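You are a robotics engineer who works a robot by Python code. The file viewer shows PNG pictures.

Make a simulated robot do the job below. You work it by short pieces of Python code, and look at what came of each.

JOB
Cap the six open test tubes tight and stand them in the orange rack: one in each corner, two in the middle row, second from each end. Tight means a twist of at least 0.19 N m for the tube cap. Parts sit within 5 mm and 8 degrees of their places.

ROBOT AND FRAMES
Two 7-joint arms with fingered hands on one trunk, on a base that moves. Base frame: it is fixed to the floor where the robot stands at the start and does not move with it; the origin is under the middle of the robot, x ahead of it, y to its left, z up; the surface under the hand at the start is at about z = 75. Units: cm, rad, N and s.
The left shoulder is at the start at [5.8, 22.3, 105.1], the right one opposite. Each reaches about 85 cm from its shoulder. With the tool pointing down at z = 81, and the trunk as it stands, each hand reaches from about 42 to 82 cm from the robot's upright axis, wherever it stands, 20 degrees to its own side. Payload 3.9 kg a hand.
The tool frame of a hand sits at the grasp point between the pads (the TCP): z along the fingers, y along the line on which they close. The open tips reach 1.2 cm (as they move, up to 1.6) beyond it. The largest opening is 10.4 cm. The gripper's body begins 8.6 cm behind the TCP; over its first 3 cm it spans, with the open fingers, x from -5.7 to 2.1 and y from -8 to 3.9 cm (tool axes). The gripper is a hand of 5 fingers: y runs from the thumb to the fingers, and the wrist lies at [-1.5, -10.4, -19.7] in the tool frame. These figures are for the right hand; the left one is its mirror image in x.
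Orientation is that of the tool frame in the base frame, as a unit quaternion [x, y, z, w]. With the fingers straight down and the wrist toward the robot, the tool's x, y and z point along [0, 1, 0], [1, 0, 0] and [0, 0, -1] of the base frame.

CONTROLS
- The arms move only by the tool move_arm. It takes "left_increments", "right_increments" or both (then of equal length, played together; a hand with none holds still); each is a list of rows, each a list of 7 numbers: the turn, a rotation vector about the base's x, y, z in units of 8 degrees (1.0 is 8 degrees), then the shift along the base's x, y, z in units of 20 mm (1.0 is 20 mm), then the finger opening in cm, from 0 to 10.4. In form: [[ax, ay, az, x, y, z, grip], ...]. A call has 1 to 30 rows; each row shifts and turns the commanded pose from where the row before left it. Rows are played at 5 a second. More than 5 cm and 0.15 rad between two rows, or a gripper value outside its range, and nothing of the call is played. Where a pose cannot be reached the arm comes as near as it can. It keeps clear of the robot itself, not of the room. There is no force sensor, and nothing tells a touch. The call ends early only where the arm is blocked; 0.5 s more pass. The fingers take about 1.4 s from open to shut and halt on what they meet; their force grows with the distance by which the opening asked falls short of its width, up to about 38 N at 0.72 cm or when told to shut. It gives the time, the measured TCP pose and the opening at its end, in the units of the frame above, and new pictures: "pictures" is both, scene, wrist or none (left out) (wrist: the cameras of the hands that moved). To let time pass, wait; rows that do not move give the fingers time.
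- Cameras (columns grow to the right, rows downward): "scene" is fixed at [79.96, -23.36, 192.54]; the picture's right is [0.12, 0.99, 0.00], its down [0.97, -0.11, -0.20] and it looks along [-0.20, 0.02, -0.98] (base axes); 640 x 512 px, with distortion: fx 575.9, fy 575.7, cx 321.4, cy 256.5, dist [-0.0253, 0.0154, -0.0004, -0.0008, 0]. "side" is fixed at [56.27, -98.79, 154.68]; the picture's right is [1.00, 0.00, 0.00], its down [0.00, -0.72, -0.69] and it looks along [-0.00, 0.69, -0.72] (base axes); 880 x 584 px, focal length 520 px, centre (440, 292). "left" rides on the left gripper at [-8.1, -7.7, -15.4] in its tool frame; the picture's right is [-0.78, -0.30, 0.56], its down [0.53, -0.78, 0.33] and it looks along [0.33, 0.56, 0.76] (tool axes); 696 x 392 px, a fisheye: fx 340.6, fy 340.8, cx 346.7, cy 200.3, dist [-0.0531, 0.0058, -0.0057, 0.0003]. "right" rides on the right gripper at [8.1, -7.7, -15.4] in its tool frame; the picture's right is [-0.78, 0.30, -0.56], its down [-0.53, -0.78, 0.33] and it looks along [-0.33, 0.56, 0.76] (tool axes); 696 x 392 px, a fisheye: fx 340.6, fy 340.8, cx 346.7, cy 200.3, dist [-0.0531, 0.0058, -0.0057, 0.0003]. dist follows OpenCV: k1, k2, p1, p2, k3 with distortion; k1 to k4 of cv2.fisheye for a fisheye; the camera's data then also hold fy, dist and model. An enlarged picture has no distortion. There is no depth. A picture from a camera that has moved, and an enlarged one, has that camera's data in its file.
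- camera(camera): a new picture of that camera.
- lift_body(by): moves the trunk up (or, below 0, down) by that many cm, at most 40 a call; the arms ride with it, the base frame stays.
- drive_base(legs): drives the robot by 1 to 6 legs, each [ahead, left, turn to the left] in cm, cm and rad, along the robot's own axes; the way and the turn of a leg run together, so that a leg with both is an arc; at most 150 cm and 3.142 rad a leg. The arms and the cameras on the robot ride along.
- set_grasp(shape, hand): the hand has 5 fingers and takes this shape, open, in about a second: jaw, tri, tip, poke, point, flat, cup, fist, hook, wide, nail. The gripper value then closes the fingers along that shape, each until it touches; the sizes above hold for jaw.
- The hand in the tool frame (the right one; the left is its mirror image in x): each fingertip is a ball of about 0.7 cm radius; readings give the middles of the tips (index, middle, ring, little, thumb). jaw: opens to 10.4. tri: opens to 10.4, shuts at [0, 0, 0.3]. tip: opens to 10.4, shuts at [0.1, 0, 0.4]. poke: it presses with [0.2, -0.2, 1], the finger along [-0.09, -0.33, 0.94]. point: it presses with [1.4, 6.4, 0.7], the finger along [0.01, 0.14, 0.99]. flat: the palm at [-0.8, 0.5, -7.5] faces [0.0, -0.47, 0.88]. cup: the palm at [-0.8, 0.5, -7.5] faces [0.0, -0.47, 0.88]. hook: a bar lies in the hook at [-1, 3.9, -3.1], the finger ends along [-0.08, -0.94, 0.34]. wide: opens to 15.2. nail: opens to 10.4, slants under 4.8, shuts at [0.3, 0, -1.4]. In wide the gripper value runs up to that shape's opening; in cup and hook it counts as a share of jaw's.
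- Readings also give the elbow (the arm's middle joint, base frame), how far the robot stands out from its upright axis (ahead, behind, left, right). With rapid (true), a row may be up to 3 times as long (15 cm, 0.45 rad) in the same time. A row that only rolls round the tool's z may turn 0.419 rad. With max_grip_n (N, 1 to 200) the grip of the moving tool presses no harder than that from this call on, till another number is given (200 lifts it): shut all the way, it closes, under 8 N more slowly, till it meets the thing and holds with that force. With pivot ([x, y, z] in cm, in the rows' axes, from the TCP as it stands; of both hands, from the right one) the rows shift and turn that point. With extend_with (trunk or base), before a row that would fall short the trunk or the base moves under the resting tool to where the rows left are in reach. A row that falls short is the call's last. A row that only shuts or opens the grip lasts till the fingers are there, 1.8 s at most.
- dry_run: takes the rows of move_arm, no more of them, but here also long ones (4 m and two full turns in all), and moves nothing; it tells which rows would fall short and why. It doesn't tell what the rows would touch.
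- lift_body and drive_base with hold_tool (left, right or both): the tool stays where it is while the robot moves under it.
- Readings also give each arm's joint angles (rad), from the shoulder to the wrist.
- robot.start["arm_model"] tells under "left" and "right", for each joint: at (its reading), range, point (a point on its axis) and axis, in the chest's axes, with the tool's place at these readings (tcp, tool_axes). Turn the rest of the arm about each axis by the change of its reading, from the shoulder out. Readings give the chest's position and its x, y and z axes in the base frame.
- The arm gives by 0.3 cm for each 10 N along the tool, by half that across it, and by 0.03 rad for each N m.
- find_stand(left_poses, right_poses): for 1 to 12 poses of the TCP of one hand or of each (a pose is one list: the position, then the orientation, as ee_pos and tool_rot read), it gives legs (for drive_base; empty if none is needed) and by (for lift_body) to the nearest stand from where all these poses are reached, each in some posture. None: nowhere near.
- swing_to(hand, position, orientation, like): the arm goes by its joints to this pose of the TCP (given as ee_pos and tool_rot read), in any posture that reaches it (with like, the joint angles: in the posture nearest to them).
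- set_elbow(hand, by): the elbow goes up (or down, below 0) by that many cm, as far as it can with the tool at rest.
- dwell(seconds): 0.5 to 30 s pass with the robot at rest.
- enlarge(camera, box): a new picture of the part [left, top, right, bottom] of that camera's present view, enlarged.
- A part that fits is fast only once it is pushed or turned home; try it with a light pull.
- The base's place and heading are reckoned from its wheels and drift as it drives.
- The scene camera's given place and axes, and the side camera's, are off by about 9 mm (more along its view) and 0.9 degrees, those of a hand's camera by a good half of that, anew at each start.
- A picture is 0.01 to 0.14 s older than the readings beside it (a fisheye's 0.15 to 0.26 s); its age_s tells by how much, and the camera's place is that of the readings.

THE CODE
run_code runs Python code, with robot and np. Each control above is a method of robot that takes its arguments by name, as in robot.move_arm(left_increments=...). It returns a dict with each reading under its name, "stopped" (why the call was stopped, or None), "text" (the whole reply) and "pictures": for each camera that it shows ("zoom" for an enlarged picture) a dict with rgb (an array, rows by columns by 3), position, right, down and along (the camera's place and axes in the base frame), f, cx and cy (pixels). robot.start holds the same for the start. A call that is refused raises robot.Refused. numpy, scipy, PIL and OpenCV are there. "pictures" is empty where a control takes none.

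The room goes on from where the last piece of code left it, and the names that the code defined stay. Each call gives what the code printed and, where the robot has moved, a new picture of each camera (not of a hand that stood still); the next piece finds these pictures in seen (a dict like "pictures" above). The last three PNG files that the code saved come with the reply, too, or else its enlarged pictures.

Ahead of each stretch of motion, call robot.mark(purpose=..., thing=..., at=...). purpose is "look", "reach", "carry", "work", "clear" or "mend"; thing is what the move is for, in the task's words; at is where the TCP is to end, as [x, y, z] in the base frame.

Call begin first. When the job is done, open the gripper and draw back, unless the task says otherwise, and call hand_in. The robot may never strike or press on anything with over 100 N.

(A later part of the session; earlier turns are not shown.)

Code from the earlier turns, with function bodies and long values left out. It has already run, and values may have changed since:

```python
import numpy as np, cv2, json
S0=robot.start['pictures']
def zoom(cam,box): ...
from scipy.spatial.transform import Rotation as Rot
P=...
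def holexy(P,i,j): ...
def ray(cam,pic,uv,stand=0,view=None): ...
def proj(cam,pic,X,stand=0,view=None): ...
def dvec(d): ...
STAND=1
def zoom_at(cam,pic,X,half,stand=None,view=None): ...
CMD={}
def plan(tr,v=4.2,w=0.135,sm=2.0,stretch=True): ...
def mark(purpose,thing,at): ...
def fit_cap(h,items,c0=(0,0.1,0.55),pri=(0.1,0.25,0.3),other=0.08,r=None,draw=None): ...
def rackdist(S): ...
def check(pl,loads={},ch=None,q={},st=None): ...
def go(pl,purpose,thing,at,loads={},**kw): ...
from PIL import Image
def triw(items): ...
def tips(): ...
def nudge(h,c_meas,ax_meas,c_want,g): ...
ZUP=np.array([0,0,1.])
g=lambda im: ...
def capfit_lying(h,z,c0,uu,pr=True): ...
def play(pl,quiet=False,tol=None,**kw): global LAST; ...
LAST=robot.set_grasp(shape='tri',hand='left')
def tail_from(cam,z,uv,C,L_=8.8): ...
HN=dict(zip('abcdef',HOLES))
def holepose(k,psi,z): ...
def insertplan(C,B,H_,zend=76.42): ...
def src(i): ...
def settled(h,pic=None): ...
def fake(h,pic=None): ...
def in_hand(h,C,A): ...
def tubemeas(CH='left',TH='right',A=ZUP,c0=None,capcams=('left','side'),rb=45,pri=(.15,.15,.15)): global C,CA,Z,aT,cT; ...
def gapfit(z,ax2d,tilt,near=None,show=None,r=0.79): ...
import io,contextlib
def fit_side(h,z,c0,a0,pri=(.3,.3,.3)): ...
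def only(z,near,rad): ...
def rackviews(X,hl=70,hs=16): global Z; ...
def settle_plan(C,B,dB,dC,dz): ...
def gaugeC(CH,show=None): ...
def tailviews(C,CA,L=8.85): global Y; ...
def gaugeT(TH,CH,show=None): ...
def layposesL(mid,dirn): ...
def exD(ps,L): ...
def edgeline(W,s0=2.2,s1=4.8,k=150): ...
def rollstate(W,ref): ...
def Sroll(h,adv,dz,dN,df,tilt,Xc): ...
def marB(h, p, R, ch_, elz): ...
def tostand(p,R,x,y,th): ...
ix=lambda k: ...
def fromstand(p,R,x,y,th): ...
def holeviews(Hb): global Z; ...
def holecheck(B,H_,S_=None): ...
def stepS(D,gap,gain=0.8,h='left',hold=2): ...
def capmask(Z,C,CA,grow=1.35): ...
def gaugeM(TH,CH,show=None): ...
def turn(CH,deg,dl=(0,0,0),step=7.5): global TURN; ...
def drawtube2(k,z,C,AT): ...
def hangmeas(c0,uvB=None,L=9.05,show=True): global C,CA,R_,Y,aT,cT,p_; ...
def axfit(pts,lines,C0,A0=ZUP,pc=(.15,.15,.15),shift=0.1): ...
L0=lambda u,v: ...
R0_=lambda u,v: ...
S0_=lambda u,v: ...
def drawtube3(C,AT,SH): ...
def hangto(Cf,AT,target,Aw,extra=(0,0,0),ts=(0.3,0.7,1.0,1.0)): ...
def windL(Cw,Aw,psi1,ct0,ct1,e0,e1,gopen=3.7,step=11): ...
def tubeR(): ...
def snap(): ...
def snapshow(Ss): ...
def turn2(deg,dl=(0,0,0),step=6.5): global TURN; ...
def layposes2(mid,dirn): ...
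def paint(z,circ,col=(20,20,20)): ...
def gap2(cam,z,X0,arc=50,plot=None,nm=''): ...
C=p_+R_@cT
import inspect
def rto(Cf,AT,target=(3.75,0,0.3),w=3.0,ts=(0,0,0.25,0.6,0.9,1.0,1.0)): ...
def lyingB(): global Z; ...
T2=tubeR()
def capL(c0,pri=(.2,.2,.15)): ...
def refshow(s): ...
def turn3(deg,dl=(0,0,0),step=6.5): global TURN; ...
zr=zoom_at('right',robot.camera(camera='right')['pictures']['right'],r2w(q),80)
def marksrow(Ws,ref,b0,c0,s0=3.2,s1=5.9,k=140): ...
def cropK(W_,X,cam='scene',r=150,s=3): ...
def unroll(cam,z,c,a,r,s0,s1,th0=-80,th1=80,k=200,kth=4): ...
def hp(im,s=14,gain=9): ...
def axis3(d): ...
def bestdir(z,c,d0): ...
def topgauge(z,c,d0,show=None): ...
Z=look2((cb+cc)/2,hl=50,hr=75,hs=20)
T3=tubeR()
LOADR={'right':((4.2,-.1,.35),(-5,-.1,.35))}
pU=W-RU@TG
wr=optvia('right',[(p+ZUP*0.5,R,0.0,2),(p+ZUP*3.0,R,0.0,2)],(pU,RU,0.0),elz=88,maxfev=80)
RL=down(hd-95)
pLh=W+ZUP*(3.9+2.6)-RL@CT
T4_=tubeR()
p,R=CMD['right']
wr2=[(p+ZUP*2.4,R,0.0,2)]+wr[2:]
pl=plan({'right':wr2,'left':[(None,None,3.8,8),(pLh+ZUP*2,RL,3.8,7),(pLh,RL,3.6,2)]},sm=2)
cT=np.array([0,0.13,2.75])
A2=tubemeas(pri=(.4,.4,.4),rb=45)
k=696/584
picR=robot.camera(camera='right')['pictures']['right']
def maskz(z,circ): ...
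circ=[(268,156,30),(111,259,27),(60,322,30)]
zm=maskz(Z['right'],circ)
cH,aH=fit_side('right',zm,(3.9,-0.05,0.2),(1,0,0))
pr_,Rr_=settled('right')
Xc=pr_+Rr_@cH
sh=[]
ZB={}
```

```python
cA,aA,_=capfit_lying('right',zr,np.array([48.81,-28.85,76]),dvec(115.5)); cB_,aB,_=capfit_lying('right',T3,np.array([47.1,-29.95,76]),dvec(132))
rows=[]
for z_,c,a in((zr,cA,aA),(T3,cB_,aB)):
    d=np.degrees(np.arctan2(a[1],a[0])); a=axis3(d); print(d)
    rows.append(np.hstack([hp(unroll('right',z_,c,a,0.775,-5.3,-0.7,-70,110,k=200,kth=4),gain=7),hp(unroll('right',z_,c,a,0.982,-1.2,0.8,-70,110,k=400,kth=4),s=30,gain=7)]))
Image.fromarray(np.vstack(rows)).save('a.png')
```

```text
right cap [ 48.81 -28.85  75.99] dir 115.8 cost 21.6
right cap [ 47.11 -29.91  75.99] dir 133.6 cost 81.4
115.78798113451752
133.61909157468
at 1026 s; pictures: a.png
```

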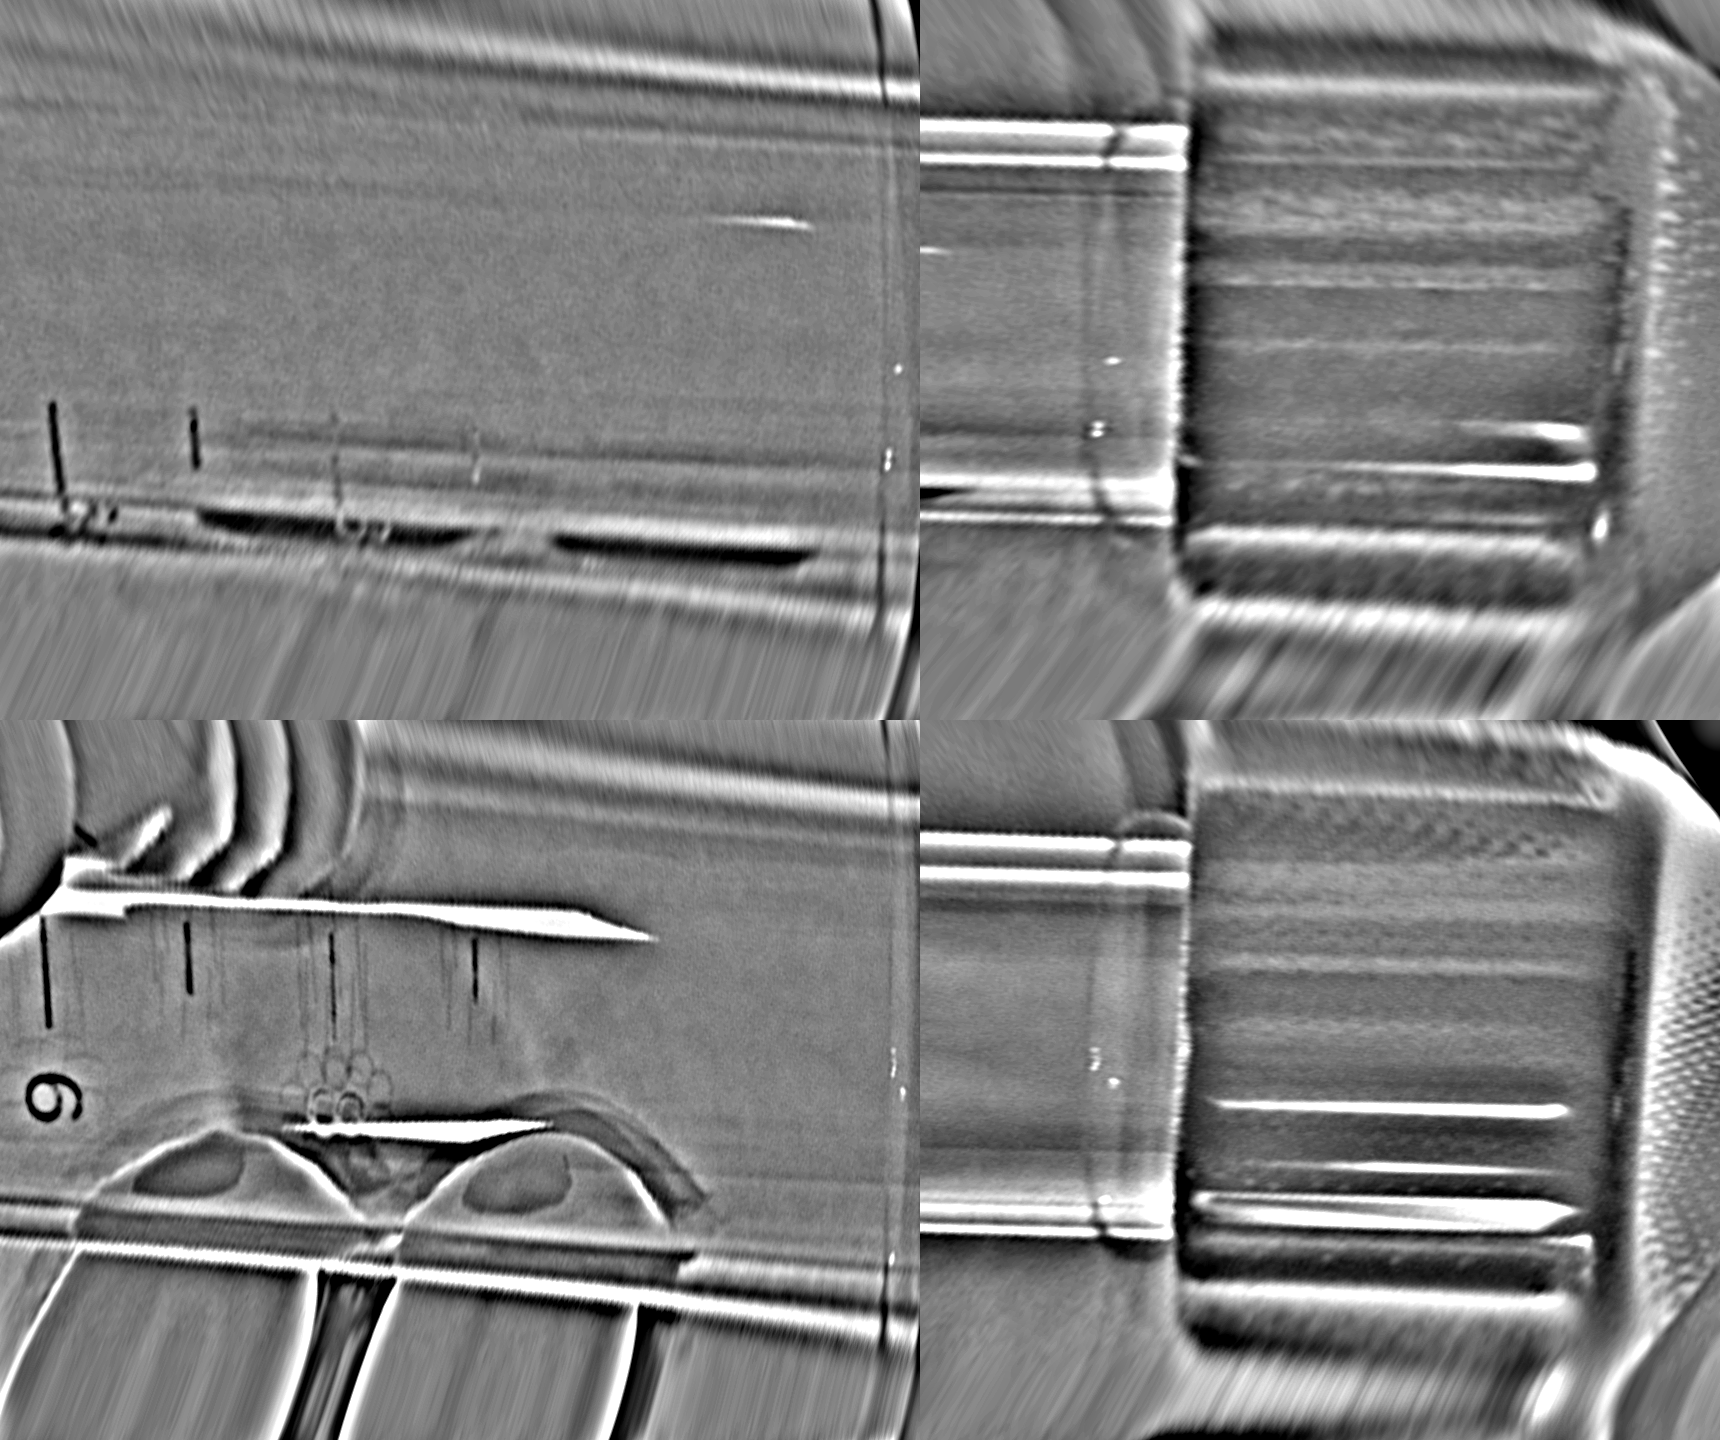

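```python
p_,R_=settled('left'); cam=np.array([-8.1,-7.7,-15.4]); r_=cT-cam; t=(( (Xc[2]+0.03)-(p_+R_@cam)[2])/(R_@r_)[2]); cT=cam+r_*t; C=p_+R_@cT; print(cT,C,Xc)
o,d=ray('left',Z['left'],(428*k,312*k),STAND); bq=(C-o)@d; cq=(C-o)@(C-o)-8.8**2; t=bq+np.sqrt(bq*bq-cq); B=o+d*t; Ax=(C-B)/8.8; print(B,np.degrees(Ax[:2])); x_,a_=in_hand('right',C,Ax)
Ax=Ax*0.6+Rr_@aH*0.4; Ax/=np.linalg.norm(Ax); CT=np.array([-0.03,0.08,0.25]); wp=nudge('left',cT,R_.T@-Ax,CT,2.8); print(wp[0]-CMD['left'][0],np.degrees(Rot.from_matrix(wp[1]@CMD['left'][1].T).as_rotvec()))
pl=plan({'left':[(wp[0]+Ax*1.2,wp[1],3.4,2),wp+(2,)]},sm=1.2); mark('reach','tube cap',wp[0]); play(pl); tips()
c,a=capL(CT); p_,R_=settled('left'); print('by kinematics',R_.T@(C-p_))
r_=c-cam; print('on the ray',cam+r_*((R_.T@(C-p_))[2]-cam[2])/r_[2])
```

```text
[-0.07  0.13  3.45] [ 60.47 -26.39  92.61] [ 60.57 -26.37  92.58]
[ 60.24 -26.27  83.82] [ 1.53 -0.78]
tube in right [ 0.   -0.13  0.36] axis [ 1.    0.02 -0.02] cap at x=3.91
[-0.05 -0.05 -3.2 ] [0.66 1.52 0.  ]
left t=1027.8 pos [ 60.24 -26.26  92.69] err [ 0.09 -0.05  0.24] rot err [-0.  0.  0.] grip 2.91
left w 2.91 [[-0.87, 2.1, 0.41], [0.9, 2.14, 0.4], [0.03, -2.2, 0.31]]
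right w 1.80 [[0.85, 1.41, 0.36], [-0.8, 1.34, 0.26], [0.1, -1.28, 0.15]]
cap centre [-0.38 -0.26 -0.63] +- [0.03 0.03 0.07] tilt deg (x,y) [-2.2 -0.9] +- [1.4 1.5] shifts [ 0. -0.] cost 8.1
by kinematics [0.03 0.25 0.13]
on the ray [0.02 0.12 0.13]
at 1028 s; pictures: scene, left, side, b.png
```

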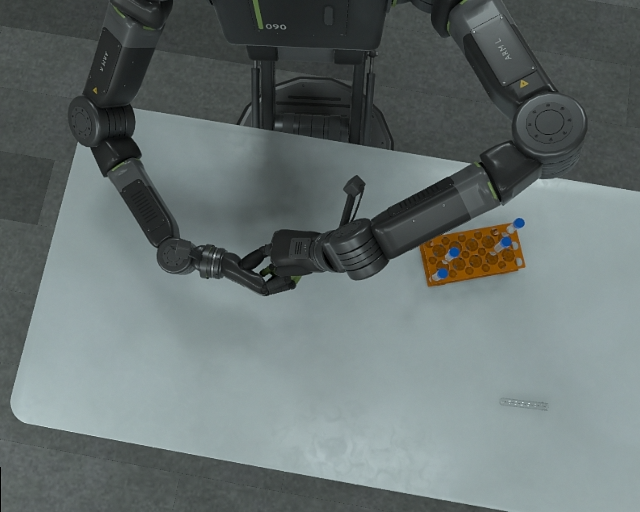

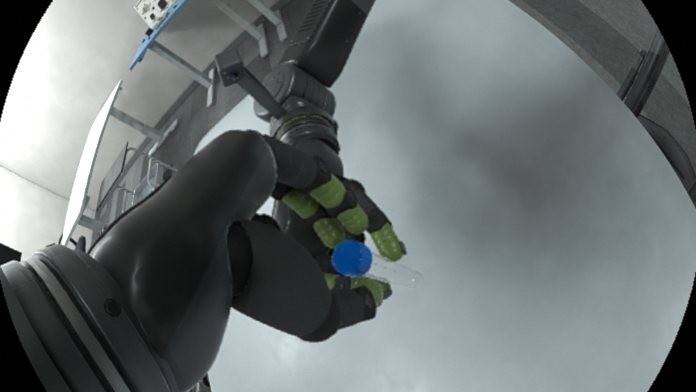

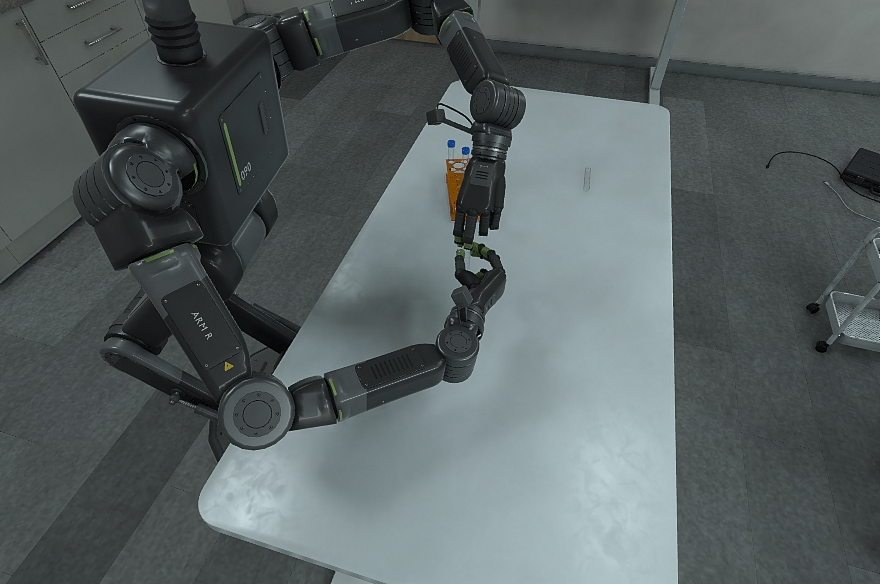

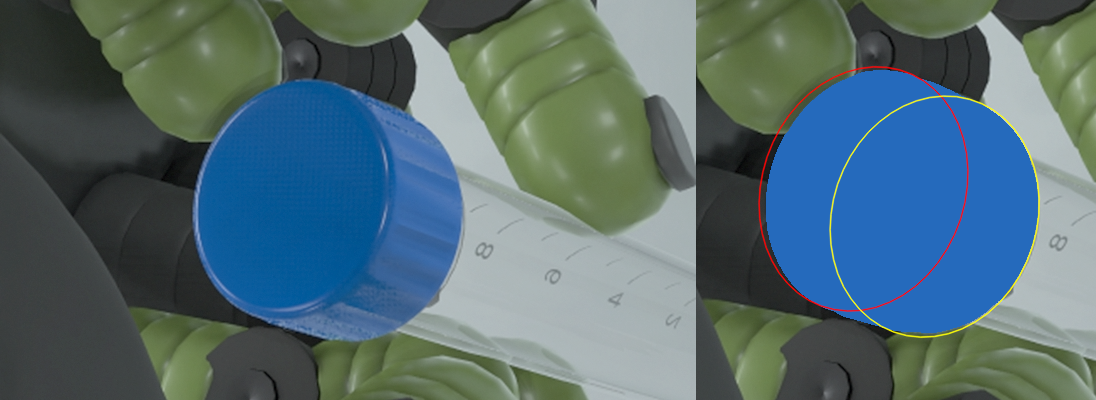

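```python
p,R=CMD['left']; q=p+R@np.array([0.03,-0.03,-0.1]); mark('reach','tube cap',q); play({'left':[(p,R,2.8),(q,R,2.4),(q,R,0.0)]},max_grip_n=9); tips()
z=zoom('left',[305,205,405,305]); Image.fromarray(np.hstack([g(z['rgb']),g(tubeR()['rgb'])])).save('a.png')
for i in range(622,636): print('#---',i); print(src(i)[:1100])
```

```text
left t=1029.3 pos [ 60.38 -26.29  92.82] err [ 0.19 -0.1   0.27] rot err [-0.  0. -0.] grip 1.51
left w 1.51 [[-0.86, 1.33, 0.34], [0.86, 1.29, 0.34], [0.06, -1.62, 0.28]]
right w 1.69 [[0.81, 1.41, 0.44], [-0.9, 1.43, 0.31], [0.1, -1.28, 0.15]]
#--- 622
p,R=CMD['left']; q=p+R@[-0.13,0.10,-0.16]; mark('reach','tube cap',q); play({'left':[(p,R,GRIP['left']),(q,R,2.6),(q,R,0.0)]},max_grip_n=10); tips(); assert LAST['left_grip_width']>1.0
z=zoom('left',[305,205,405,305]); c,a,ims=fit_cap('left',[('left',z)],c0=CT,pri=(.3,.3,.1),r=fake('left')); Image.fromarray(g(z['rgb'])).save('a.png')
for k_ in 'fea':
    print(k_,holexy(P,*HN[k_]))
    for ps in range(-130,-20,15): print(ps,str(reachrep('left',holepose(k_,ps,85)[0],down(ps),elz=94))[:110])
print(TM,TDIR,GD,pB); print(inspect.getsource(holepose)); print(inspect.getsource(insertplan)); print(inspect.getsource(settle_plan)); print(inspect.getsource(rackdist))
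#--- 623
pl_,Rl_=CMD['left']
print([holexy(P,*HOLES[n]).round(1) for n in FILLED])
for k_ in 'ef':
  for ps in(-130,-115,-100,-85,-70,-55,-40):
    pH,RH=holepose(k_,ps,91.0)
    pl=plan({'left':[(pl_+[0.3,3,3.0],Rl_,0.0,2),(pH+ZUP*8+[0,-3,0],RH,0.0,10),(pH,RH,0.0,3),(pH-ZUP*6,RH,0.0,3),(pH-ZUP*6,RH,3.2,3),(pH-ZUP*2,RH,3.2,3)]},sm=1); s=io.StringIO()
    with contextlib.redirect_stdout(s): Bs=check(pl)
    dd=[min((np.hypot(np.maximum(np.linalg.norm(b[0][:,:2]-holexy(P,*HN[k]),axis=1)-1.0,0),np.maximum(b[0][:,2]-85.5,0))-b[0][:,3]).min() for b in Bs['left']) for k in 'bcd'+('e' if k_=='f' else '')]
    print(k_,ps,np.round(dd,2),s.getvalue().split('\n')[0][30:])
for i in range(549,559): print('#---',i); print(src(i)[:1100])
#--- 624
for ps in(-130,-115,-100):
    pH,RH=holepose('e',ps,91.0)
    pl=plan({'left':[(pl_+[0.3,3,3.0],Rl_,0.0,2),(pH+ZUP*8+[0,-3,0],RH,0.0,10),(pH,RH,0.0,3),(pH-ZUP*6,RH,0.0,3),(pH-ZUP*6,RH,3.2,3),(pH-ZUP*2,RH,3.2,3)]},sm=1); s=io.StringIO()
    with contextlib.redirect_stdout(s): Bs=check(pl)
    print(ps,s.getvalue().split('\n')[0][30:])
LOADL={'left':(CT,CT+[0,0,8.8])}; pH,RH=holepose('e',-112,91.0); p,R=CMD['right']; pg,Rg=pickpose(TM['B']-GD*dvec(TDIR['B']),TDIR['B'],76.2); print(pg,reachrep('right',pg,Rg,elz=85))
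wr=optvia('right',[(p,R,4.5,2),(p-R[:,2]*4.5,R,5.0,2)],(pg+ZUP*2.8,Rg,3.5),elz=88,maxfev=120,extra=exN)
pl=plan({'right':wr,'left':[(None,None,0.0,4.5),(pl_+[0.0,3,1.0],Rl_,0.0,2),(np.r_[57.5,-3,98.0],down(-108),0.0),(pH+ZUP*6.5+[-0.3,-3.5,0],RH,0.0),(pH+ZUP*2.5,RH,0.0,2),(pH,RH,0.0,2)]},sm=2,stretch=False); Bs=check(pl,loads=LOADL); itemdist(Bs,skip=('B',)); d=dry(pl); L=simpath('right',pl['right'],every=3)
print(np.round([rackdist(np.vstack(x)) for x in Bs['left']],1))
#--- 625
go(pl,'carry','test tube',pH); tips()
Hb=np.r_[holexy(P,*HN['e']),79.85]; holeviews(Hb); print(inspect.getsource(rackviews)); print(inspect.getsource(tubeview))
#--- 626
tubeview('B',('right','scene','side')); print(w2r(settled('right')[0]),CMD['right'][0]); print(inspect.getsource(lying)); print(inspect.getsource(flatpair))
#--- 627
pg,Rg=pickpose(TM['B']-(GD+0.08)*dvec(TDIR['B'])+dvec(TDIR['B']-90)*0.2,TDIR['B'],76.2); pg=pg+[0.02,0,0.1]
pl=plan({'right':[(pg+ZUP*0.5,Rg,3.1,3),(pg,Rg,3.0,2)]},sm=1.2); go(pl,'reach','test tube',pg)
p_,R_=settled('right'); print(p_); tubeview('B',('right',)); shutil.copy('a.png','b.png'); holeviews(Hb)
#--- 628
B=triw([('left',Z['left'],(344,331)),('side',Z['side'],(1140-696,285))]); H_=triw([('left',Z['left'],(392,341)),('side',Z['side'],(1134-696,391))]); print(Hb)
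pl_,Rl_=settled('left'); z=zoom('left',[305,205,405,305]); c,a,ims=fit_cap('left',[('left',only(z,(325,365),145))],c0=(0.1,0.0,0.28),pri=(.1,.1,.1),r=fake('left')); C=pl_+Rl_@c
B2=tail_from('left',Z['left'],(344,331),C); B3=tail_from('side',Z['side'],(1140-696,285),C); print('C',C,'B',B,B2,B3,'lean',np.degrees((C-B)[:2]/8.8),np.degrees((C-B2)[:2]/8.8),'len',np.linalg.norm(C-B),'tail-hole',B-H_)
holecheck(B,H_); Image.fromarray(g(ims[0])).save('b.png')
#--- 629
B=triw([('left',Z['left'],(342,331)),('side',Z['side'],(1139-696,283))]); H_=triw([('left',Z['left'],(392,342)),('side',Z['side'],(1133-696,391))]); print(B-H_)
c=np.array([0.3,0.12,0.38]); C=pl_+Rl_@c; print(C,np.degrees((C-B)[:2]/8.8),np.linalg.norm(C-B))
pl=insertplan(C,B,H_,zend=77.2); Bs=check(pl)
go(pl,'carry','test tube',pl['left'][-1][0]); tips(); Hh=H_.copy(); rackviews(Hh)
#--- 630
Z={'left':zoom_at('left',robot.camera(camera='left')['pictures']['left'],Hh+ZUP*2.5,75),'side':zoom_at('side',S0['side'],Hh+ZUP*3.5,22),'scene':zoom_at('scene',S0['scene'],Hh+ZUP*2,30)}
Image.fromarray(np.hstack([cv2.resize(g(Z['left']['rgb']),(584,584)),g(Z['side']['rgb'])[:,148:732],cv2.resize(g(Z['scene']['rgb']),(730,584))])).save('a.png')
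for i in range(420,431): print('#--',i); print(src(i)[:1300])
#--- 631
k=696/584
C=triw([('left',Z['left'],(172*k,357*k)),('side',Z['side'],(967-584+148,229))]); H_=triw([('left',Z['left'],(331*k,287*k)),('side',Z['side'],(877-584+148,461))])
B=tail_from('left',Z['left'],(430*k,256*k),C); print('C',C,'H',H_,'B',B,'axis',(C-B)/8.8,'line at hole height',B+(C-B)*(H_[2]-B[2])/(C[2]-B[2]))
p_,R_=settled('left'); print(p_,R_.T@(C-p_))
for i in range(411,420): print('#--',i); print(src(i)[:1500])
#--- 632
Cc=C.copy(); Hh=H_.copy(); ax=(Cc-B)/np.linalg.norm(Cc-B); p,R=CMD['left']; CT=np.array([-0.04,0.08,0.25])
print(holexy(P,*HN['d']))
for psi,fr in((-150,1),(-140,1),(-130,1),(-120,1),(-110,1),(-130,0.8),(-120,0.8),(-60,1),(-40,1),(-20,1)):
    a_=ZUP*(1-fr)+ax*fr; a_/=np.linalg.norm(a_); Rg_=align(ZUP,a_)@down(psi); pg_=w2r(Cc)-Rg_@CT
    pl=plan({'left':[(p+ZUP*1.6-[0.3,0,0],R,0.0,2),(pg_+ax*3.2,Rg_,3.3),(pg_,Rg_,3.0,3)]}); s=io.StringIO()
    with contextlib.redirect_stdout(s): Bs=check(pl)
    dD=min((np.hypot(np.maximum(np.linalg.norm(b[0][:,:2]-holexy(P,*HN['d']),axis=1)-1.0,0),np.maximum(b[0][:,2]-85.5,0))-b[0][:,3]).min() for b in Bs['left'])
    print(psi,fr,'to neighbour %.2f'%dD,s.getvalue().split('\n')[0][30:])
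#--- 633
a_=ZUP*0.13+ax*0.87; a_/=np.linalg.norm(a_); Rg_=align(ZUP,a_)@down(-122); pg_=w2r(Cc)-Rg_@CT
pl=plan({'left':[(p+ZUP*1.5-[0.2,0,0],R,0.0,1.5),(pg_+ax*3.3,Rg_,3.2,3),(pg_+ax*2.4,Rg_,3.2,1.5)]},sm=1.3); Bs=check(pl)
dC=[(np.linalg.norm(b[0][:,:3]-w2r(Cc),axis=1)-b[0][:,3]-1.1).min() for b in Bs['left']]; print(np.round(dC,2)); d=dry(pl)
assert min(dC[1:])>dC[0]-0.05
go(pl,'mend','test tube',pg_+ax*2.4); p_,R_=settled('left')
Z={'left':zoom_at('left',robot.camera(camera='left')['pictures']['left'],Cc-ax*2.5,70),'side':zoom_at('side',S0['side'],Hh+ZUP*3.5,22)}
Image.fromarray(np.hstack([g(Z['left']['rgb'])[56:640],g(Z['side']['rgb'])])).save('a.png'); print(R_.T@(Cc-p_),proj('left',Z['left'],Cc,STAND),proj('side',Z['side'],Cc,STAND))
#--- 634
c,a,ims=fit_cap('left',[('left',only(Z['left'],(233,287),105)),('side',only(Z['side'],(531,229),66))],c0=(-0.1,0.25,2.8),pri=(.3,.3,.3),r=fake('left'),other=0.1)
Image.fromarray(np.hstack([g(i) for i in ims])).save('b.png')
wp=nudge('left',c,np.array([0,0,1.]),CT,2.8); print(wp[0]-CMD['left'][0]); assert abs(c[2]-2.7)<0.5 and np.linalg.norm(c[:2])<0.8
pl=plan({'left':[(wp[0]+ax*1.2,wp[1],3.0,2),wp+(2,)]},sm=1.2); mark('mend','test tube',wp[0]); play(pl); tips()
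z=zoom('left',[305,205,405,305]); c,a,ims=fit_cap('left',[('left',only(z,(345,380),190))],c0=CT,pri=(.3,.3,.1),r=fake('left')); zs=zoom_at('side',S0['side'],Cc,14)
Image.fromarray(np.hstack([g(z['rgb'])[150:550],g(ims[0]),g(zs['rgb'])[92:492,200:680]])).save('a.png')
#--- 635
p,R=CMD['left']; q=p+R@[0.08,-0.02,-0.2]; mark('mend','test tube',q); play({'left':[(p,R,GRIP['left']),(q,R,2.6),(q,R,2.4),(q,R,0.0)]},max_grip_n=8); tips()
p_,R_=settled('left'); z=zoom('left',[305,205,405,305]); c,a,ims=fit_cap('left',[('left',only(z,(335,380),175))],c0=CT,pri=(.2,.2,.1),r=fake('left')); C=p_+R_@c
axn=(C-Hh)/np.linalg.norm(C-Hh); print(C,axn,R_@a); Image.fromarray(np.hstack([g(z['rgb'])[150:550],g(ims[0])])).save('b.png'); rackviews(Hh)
at 1029 s; pictures: scene, left, side, a.png
```

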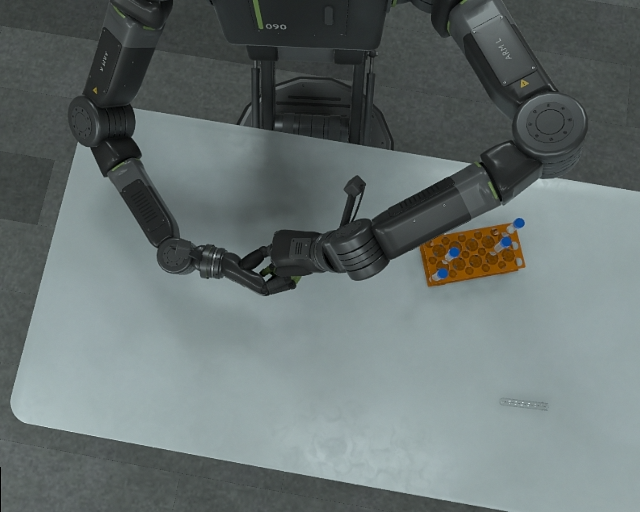

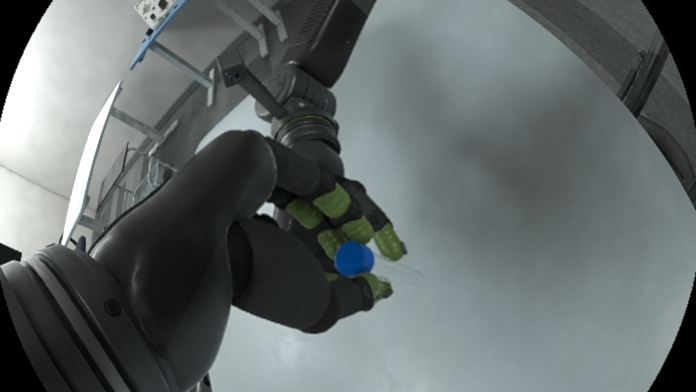

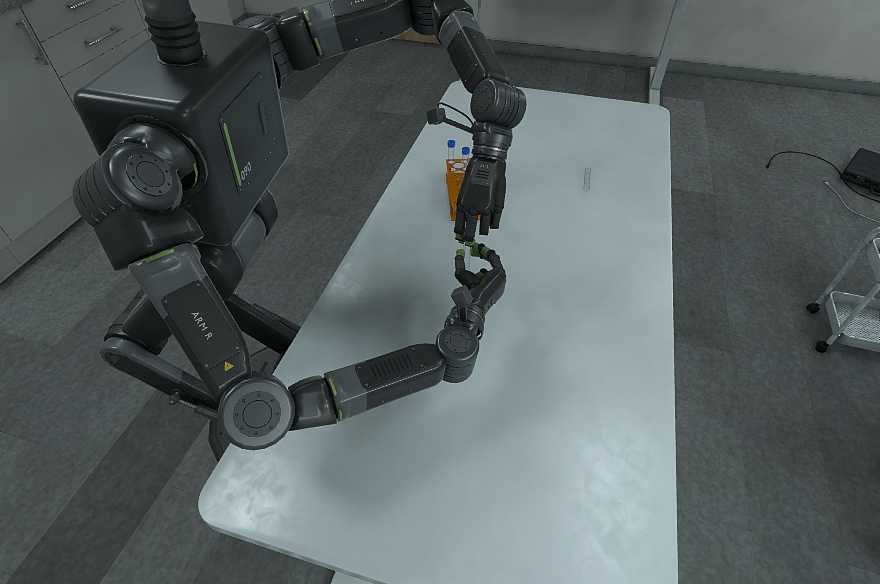

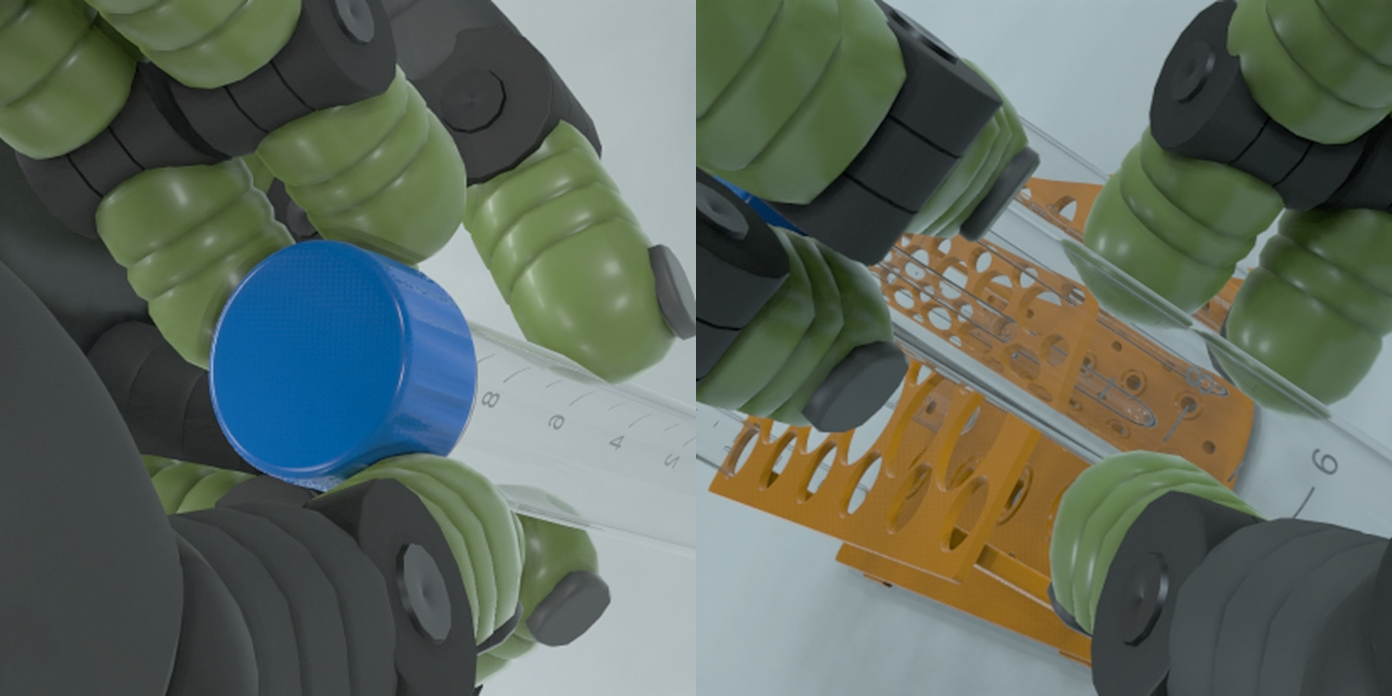

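```python
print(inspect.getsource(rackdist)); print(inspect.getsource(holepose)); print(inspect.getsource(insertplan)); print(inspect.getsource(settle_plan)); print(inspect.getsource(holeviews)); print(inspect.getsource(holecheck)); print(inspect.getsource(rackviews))
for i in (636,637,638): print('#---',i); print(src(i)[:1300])
pl_,Rl_=CMD['left']
for ps in(-130,-115,-100,-85,-70,-55):
    pH,RH=holepose('a',ps,91.0)
    pl=plan({'left':[(pl_+[0.3,3,3.0],Rl_,0.0,2),(pH+ZUP*4+[0,-3,0],RH,0.0,10),(pH,RH,0.0,3),(pH-ZUP*6,RH,0.0,3),(pH-ZUP*6,RH,3.2,3),(pH-ZUP*2,RH,3.2,3)]},sm=1); s=io.StringIO()
    with contextlib.redirect_stdout(s): Bs=check(pl)
    dd=[min((np.hypot(np.maximum(np.linalg.norm(b[0][:,:2]-holexy(P,*HN[k_]),axis=1)-1.0,0),np.maximum(b[0][:,2]-85.5,0))-b[0][:,3]).min() for b in Bs['left']) for k_ in 'bcde']
    print(ps,np.round(dd,2),s.getvalue().split('\n')[0][30:])
```

```text
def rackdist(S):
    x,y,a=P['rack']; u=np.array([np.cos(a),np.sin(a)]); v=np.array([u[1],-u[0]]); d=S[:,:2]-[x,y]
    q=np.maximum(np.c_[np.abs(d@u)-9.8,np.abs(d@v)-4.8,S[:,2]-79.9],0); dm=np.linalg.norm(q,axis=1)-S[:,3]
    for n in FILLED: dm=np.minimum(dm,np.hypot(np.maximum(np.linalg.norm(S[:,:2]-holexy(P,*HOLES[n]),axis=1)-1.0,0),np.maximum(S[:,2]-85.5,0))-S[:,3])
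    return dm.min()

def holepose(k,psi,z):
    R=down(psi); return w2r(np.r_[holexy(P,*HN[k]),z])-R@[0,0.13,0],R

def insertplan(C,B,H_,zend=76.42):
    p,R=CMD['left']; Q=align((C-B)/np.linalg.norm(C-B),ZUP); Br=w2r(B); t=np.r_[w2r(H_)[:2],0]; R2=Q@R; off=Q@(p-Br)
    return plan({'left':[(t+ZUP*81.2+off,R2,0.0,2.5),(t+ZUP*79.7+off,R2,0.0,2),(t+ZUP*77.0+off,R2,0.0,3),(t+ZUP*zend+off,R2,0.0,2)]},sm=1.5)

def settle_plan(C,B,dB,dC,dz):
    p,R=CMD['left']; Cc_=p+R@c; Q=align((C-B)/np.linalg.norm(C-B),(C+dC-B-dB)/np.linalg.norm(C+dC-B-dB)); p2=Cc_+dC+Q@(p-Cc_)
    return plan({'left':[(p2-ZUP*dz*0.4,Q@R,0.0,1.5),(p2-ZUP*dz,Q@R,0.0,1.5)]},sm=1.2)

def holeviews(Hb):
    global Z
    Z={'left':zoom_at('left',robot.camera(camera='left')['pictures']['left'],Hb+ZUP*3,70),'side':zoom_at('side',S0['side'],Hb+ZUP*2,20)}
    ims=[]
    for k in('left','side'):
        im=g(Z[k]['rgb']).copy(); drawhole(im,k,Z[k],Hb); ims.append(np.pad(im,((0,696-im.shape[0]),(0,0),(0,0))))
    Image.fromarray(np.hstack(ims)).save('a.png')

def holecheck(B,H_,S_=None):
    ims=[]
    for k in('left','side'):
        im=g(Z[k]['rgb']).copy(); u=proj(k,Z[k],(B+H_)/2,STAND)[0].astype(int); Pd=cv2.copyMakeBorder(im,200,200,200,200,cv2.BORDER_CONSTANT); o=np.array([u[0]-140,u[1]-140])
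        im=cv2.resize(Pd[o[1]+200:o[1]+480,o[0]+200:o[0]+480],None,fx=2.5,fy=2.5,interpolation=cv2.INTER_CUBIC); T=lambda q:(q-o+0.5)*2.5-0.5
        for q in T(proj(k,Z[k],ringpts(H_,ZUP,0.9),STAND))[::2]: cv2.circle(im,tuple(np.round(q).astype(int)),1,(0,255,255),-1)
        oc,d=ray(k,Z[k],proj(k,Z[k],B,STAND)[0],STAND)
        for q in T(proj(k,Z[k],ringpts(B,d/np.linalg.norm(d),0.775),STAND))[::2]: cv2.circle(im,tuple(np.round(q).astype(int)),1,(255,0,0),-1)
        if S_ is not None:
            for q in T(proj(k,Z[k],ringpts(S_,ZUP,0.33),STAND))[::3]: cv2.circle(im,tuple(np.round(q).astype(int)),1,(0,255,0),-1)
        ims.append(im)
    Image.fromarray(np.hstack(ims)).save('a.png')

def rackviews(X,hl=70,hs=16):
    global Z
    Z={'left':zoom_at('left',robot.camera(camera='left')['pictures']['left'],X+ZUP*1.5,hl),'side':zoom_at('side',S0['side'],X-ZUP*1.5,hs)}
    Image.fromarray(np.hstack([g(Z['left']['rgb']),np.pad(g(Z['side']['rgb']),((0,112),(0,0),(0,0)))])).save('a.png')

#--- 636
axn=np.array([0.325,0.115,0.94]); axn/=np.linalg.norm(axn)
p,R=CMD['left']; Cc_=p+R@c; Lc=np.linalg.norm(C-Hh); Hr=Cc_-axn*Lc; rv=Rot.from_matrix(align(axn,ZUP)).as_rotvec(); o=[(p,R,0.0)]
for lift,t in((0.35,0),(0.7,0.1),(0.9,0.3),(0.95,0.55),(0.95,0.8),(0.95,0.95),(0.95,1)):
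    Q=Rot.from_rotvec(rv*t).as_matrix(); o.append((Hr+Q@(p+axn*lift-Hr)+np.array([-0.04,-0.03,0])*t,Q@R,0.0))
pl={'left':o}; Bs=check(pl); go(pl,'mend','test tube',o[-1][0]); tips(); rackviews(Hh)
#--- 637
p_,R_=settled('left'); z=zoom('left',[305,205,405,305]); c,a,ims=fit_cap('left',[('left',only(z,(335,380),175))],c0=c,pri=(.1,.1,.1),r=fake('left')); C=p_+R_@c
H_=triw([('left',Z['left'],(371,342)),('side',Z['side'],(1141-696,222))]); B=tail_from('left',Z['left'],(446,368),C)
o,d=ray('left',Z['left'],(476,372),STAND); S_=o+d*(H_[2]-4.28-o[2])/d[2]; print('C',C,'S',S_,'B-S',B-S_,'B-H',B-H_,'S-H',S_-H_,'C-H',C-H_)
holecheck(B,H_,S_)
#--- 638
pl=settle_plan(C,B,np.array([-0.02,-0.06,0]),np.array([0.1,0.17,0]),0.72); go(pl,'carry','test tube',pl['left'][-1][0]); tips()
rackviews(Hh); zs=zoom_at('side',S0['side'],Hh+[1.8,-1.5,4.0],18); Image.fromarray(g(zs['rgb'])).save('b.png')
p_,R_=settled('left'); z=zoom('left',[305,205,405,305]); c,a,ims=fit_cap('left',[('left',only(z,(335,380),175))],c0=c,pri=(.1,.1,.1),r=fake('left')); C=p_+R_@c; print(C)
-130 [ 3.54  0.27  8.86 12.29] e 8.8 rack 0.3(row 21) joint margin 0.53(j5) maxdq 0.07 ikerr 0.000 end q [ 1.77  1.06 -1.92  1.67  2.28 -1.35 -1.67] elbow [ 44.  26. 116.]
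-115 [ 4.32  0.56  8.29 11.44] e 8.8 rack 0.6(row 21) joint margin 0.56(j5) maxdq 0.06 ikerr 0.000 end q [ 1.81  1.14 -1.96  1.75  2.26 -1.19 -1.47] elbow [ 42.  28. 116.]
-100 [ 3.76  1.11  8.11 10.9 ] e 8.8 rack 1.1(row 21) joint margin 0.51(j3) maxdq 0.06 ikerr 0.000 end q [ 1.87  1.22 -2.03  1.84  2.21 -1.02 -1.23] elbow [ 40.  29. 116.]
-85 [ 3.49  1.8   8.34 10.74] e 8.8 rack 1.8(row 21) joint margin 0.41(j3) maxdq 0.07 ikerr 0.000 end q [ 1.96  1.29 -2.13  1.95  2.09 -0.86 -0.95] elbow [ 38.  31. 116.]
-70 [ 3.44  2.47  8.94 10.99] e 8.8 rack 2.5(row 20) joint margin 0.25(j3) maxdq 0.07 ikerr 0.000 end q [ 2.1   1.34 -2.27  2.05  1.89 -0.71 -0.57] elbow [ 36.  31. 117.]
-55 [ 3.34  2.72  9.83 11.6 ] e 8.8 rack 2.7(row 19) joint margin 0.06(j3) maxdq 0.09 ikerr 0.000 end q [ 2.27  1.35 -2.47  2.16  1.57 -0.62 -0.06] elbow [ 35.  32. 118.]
at 1029 s; pictures: none, as the robot has not moved
```

```python
CT=np.array([-0.01,0.05,0.25]); c=CT.copy(); LOADL={'left':(CT,CT+[0,0,8.8])}; pH,RH=holepose('a',-87,91.0); p,R=CMD['right']
pl=plan({'right':[(p,R,4.5,2),(p-R[:,2]*5.5,R,5.0,3)],'left':[(None,None,0.0,4),(pl_+[-0.3,3,0.3],Rl_,0.0,2),(pH+ZUP*1.5+[0,-4,0],RH,0.0),(pH,RH,0.0,3)]},sm=2,stretch=False); Bs=check(pl,loads=LOADL)
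print(np.round([rackdist(np.vstack(x)) for x in Bs['left']],1))
go(pl,'carry','test tube',pH); tips()
Hb=np.r_[holexy(P,*HN['a']),79.85]; holeviews(Hb)
```

```text
left: arm-table 31.2 hand-table 5.9 rack 1.0(row 16) joint margin 0.47(j3) maxdq 0.13 ikerr 0.000 end q [ 1.99  1.29 -2.1   1.94  2.12 -0.92 -0.96] elbow [ 38.  31. 117.]
right: arm-table 8.0 hand-table 6.9 rack 24.8(row 4) joint margin 0.37(j5) maxdq 0.05 ikerr 0.000 end q [ 0.73  0.57 -0.86  1.27  2.5  -0.99 -0.15] elbow [ 31. -62.  93.]
left-right clearance [-0.6 -0.6 -0.5  0.2  0.8  1.8  3.3  6.   9.1 12.3 15.9 19.6 22.4 23.9 25.  25.7 25.8]
[23.7 23.7 23.7 23.7 23.7 23.4 22.5 20.7 17.2 13.1  9.1  5.4  3.1  2.   1.4  1.1  1. ]
rows 16 | every row is in reach
right t=1034.2 pos [ 62.35 -31.73  88.77] err [-0.   -0.01 -0.23] rot err [0. 0. 0.] grip 4.92
left t=1034.2 pos [59.15  0.49 91.3 ] err [0.24 0.   0.3 ] rot err [ 0.    0.   -0.01] grip 1.39
left w 1.39 [[-0.88, 1.33, 0.26], [0.86, 1.29, 0.34], [0.0, -1.42, 0.31]]
right w 4.92 [[0.82, 3.21, 0.49], [-0.83, 3.14, 0.46], [-0.01, -3.25, 0.14]]
at 1034 s; pictures: scene, right, left, side, a.png
```

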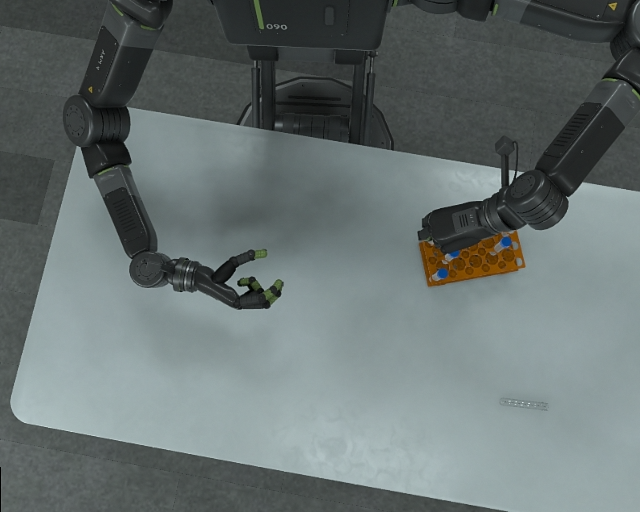

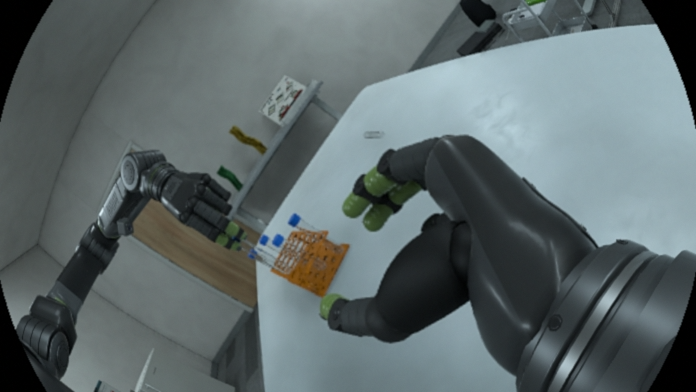

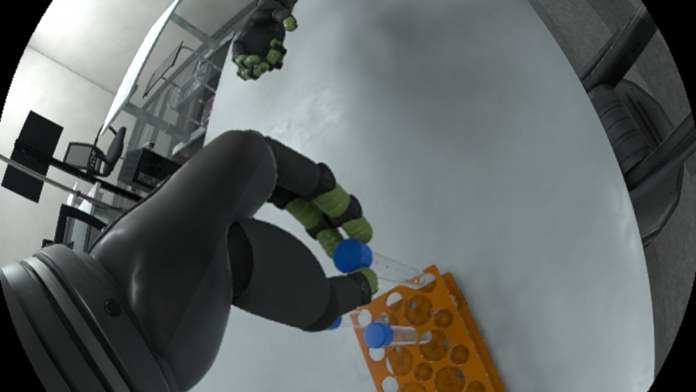

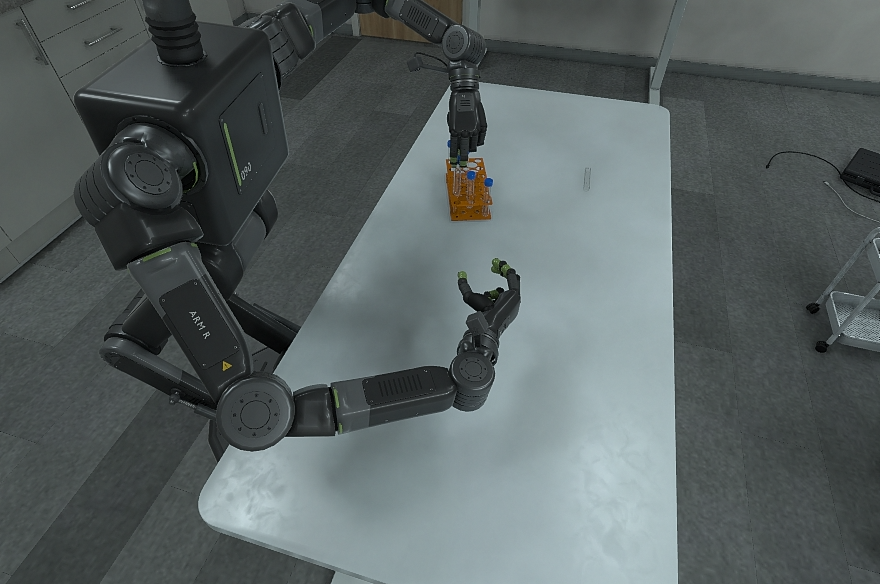

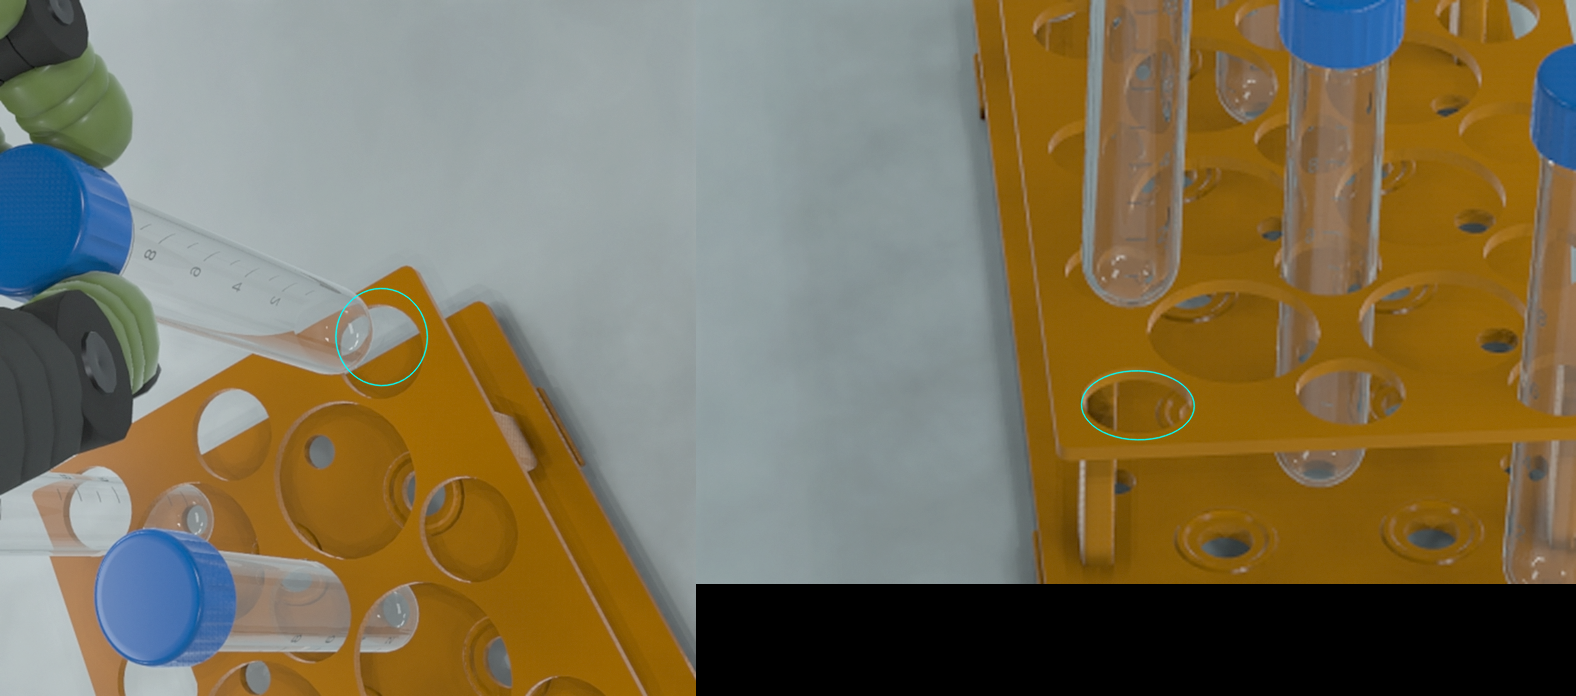

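```python
B=triw([('left',Z['left'],(330,332)),('side',Z['side'],(1131-696,258))]); H_=triw([('left',Z['left'],(381,351)),('side',Z['side'],(1137-696,405))]); print(Hb)
pl_,Rl_=settled('left'); z=zoom('left',[305,205,405,305]); c,a,ims=fit_cap('left',[('left',only(z,(340,350),160))],c0=(0.0,0.1,0.28),pri=(.1,.1,.05),r=fake('left')); C=pl_+Rl_@c
B2=tail_from('left',Z['left'],(330,332),C); print('C',C,'B',B,B2,'lean',np.degrees((C-B)[:2]/8.8),np.degrees((C-B2)[:2]/8.8),'len',np.linalg.norm(C-B),'tail-hole',B-H_)
holecheck(B,H_); Image.fromarray(np.hstack([g(z['rgb'])[150:550],g(ims[0])])).save('b.png')
```

```text
tri [59.01  0.56 82.5 ] resid [0.08, 0.08]
tri [59.16  0.47 79.71] resid [0.07, 0.07]
[59.09  0.25 79.85]
cap centre [-0.09  0.15  0.11] +- [0.01 0.01 0.03] tilt deg (x,y) [-2.5 -3.6] +- [1.3 1.6] shifts [-0. -0.] cost 7.4
C [59.17  0.41 91.35] B [59.01  0.56 82.5 ] [59.08  0.58 82.55] lean [ 1.   -1.01] [ 0.56 -1.15] len 8.84991119849499 tail-hole [-0.15  0.1   2.79]
at 1034 s; pictures: a.png, b.png
```

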